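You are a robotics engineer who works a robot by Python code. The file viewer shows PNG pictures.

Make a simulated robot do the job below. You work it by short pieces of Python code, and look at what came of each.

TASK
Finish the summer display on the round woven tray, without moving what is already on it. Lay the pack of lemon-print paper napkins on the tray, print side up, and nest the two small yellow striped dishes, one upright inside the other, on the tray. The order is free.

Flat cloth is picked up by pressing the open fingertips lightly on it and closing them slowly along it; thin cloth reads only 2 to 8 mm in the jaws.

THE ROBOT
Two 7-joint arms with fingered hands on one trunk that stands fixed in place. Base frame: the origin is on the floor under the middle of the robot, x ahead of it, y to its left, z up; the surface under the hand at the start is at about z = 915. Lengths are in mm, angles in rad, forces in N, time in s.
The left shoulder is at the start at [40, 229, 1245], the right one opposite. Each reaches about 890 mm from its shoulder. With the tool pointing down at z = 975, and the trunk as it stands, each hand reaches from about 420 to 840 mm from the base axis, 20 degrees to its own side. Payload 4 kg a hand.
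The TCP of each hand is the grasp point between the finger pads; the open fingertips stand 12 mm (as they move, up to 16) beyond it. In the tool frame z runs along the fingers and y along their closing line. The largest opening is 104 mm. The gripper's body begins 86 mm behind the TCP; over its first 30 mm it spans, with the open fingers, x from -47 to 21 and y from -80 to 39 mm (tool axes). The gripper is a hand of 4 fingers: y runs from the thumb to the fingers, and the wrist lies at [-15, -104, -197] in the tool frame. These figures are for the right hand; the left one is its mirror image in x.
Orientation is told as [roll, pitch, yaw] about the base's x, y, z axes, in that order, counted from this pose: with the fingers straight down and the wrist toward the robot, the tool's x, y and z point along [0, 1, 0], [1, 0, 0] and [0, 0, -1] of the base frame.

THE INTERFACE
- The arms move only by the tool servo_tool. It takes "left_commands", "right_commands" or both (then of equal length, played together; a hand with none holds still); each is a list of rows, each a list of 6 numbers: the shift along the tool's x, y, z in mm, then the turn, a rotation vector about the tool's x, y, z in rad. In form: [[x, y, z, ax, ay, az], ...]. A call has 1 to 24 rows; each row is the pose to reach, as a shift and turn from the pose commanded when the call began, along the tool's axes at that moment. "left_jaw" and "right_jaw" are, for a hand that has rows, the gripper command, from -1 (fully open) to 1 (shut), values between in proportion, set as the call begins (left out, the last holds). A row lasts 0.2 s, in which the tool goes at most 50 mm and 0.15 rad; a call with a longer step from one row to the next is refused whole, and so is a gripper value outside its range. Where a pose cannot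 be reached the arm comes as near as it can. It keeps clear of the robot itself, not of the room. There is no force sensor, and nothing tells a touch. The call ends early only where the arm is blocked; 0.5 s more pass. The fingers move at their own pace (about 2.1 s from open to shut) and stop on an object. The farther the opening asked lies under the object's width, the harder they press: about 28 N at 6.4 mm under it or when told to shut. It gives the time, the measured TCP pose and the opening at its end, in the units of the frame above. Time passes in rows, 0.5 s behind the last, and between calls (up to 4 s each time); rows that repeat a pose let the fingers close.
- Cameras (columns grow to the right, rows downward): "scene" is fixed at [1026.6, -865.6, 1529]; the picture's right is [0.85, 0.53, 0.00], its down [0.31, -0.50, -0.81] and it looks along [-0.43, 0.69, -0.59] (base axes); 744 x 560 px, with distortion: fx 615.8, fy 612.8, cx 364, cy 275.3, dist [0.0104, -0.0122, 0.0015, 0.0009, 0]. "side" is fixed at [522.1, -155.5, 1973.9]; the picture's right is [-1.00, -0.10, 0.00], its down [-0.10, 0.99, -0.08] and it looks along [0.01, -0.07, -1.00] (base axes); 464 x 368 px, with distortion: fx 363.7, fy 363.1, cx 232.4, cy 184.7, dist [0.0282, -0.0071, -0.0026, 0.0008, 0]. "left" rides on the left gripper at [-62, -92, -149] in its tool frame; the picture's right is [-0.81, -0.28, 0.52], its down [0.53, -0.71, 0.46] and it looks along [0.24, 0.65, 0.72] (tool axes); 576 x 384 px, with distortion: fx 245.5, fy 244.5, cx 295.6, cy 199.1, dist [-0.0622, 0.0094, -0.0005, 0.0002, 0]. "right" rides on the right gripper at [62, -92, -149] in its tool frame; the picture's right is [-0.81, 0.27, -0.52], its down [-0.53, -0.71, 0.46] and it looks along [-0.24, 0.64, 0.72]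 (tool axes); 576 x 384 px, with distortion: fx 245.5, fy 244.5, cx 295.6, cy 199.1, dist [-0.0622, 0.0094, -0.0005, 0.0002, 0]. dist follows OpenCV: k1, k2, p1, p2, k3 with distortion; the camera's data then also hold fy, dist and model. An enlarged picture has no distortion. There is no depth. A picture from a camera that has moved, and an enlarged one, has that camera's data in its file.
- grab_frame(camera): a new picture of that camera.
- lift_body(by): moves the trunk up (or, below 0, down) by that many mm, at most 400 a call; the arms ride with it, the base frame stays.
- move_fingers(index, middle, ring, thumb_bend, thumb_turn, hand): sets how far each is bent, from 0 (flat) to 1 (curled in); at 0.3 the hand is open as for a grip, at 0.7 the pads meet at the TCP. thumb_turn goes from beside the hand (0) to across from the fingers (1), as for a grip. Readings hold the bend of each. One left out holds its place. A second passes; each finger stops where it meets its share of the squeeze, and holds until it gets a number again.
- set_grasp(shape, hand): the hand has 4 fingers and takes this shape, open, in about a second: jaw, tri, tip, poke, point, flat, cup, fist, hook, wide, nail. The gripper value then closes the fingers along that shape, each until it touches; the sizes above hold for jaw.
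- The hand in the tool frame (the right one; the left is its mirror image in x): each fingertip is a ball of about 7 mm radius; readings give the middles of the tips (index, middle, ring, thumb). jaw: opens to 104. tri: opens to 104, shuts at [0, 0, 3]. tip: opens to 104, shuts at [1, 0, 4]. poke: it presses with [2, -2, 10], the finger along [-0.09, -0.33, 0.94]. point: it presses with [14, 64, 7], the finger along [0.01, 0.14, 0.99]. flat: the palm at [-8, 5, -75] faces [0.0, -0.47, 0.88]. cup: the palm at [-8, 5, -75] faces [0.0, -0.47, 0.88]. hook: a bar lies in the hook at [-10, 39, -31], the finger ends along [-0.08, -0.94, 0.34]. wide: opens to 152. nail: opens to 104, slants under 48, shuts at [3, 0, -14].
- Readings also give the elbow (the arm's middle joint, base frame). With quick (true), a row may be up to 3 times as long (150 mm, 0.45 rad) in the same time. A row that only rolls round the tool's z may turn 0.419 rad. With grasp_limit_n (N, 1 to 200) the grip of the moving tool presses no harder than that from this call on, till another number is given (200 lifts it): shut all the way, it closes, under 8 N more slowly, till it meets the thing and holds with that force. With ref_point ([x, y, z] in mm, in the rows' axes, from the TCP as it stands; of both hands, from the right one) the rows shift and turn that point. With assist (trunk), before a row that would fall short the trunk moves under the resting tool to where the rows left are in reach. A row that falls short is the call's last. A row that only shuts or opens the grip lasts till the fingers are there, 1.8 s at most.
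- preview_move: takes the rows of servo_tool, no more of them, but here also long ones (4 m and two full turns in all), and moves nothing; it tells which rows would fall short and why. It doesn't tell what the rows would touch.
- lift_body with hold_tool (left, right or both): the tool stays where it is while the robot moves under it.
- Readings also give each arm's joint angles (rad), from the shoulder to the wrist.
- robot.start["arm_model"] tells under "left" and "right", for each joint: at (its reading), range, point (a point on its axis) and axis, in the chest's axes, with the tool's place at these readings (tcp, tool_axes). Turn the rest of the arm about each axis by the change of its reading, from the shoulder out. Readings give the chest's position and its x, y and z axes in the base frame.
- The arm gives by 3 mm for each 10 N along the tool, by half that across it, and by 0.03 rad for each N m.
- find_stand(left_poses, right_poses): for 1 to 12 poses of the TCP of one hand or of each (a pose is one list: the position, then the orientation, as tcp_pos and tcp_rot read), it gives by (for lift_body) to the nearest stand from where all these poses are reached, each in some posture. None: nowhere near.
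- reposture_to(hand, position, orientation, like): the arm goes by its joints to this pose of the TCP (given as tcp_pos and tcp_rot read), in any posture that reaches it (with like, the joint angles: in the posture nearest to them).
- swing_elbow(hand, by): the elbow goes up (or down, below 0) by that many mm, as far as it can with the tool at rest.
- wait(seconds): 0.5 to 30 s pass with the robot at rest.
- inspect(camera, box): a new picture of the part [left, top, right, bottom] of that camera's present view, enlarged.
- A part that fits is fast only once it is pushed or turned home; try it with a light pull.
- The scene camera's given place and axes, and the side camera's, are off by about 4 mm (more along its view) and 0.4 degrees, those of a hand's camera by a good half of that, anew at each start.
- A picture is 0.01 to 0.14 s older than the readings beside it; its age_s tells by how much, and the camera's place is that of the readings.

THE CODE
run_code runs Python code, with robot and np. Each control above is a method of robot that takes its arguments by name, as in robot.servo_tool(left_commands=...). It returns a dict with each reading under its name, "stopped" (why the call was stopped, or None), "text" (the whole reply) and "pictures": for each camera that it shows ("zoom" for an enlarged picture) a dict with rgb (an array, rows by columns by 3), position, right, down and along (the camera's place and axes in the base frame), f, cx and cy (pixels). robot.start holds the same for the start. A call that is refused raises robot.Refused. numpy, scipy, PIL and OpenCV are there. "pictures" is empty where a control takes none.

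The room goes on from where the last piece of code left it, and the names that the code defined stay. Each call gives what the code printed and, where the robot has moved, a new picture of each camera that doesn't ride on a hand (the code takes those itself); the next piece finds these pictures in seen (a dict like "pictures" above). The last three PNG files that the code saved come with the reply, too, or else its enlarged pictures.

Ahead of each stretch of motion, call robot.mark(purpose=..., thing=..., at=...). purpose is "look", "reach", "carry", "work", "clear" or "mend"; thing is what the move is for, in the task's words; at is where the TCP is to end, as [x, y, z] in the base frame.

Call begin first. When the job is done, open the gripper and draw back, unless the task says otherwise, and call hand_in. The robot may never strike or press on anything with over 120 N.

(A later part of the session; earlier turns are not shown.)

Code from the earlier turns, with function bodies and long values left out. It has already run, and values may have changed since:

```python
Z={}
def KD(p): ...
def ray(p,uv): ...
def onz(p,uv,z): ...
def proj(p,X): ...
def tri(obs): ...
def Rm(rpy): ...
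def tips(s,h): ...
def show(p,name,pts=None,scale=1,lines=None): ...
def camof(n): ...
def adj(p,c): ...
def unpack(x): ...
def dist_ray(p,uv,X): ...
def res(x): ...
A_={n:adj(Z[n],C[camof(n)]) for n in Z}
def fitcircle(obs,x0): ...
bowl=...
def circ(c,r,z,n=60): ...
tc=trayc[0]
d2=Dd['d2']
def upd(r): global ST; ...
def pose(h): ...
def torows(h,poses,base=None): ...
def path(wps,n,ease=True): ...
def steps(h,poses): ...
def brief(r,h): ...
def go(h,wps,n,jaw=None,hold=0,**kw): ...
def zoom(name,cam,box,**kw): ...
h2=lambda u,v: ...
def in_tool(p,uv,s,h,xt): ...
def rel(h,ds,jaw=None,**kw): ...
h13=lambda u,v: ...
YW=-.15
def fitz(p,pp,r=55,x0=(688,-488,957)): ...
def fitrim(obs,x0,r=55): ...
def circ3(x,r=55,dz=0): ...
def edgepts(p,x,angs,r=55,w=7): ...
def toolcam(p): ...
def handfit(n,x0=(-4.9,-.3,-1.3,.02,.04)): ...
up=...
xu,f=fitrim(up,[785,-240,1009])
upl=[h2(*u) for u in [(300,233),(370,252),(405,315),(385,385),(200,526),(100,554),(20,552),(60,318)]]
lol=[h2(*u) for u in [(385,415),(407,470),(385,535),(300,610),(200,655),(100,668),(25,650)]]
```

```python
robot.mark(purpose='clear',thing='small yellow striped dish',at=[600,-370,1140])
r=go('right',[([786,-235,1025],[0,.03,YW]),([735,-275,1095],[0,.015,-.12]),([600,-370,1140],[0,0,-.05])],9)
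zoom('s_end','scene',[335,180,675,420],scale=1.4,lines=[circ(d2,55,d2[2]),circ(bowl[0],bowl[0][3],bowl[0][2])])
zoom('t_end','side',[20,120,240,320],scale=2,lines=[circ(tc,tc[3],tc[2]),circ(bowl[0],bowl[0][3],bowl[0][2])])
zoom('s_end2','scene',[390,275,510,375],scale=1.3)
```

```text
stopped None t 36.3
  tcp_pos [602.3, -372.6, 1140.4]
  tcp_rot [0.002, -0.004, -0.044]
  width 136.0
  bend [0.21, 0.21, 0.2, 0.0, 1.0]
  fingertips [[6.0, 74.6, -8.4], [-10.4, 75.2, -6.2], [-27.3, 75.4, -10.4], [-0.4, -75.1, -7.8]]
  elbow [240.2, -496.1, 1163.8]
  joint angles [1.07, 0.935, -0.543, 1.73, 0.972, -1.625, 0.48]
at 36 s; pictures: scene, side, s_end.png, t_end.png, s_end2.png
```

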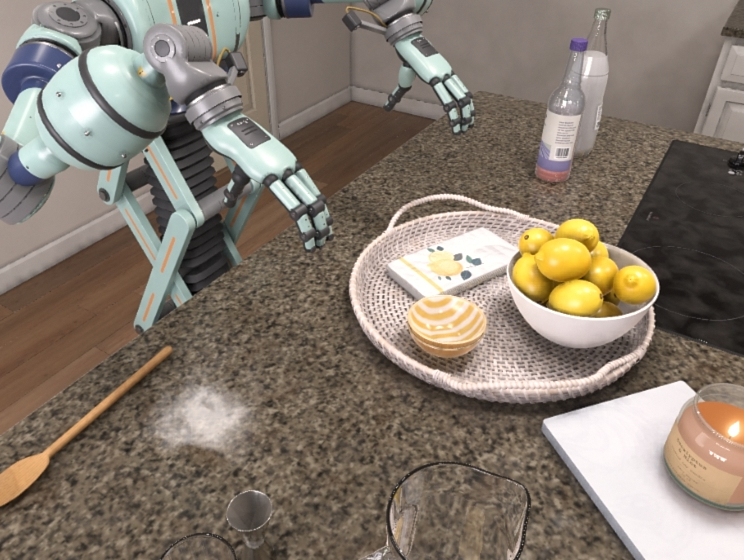

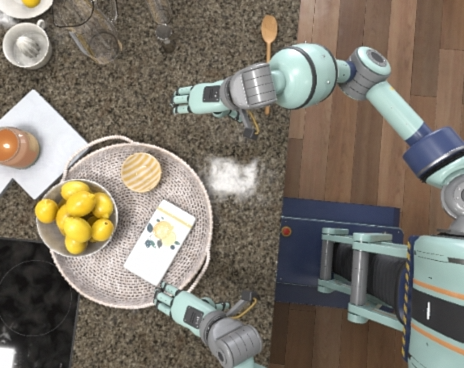

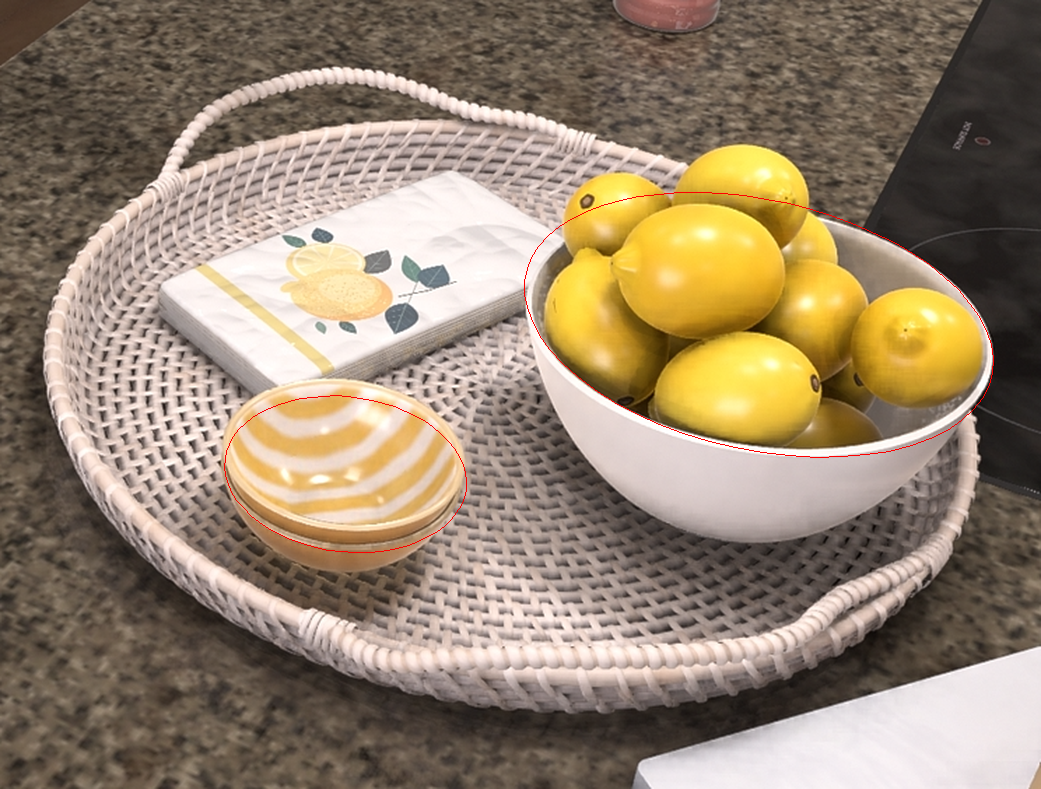

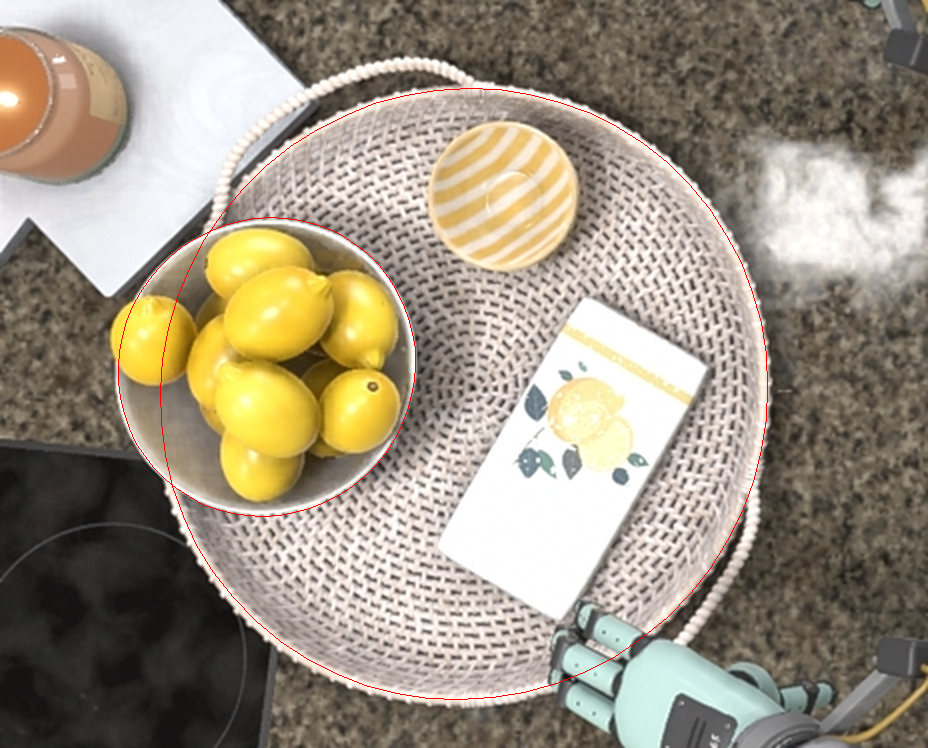

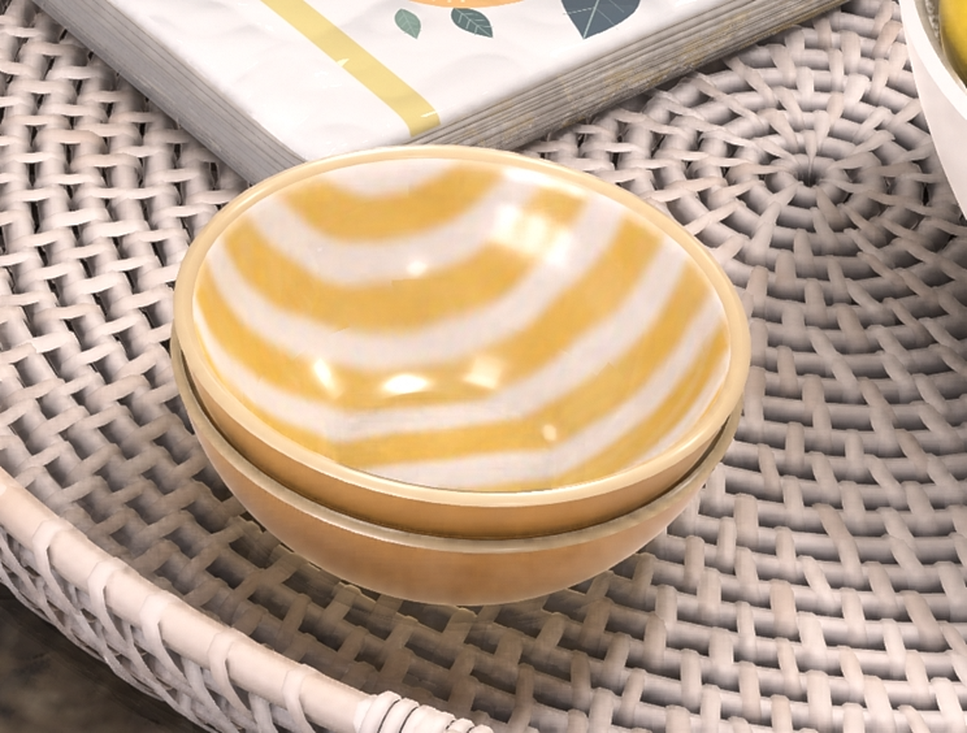

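Request:
hand_in()

```text
Handed in.
```

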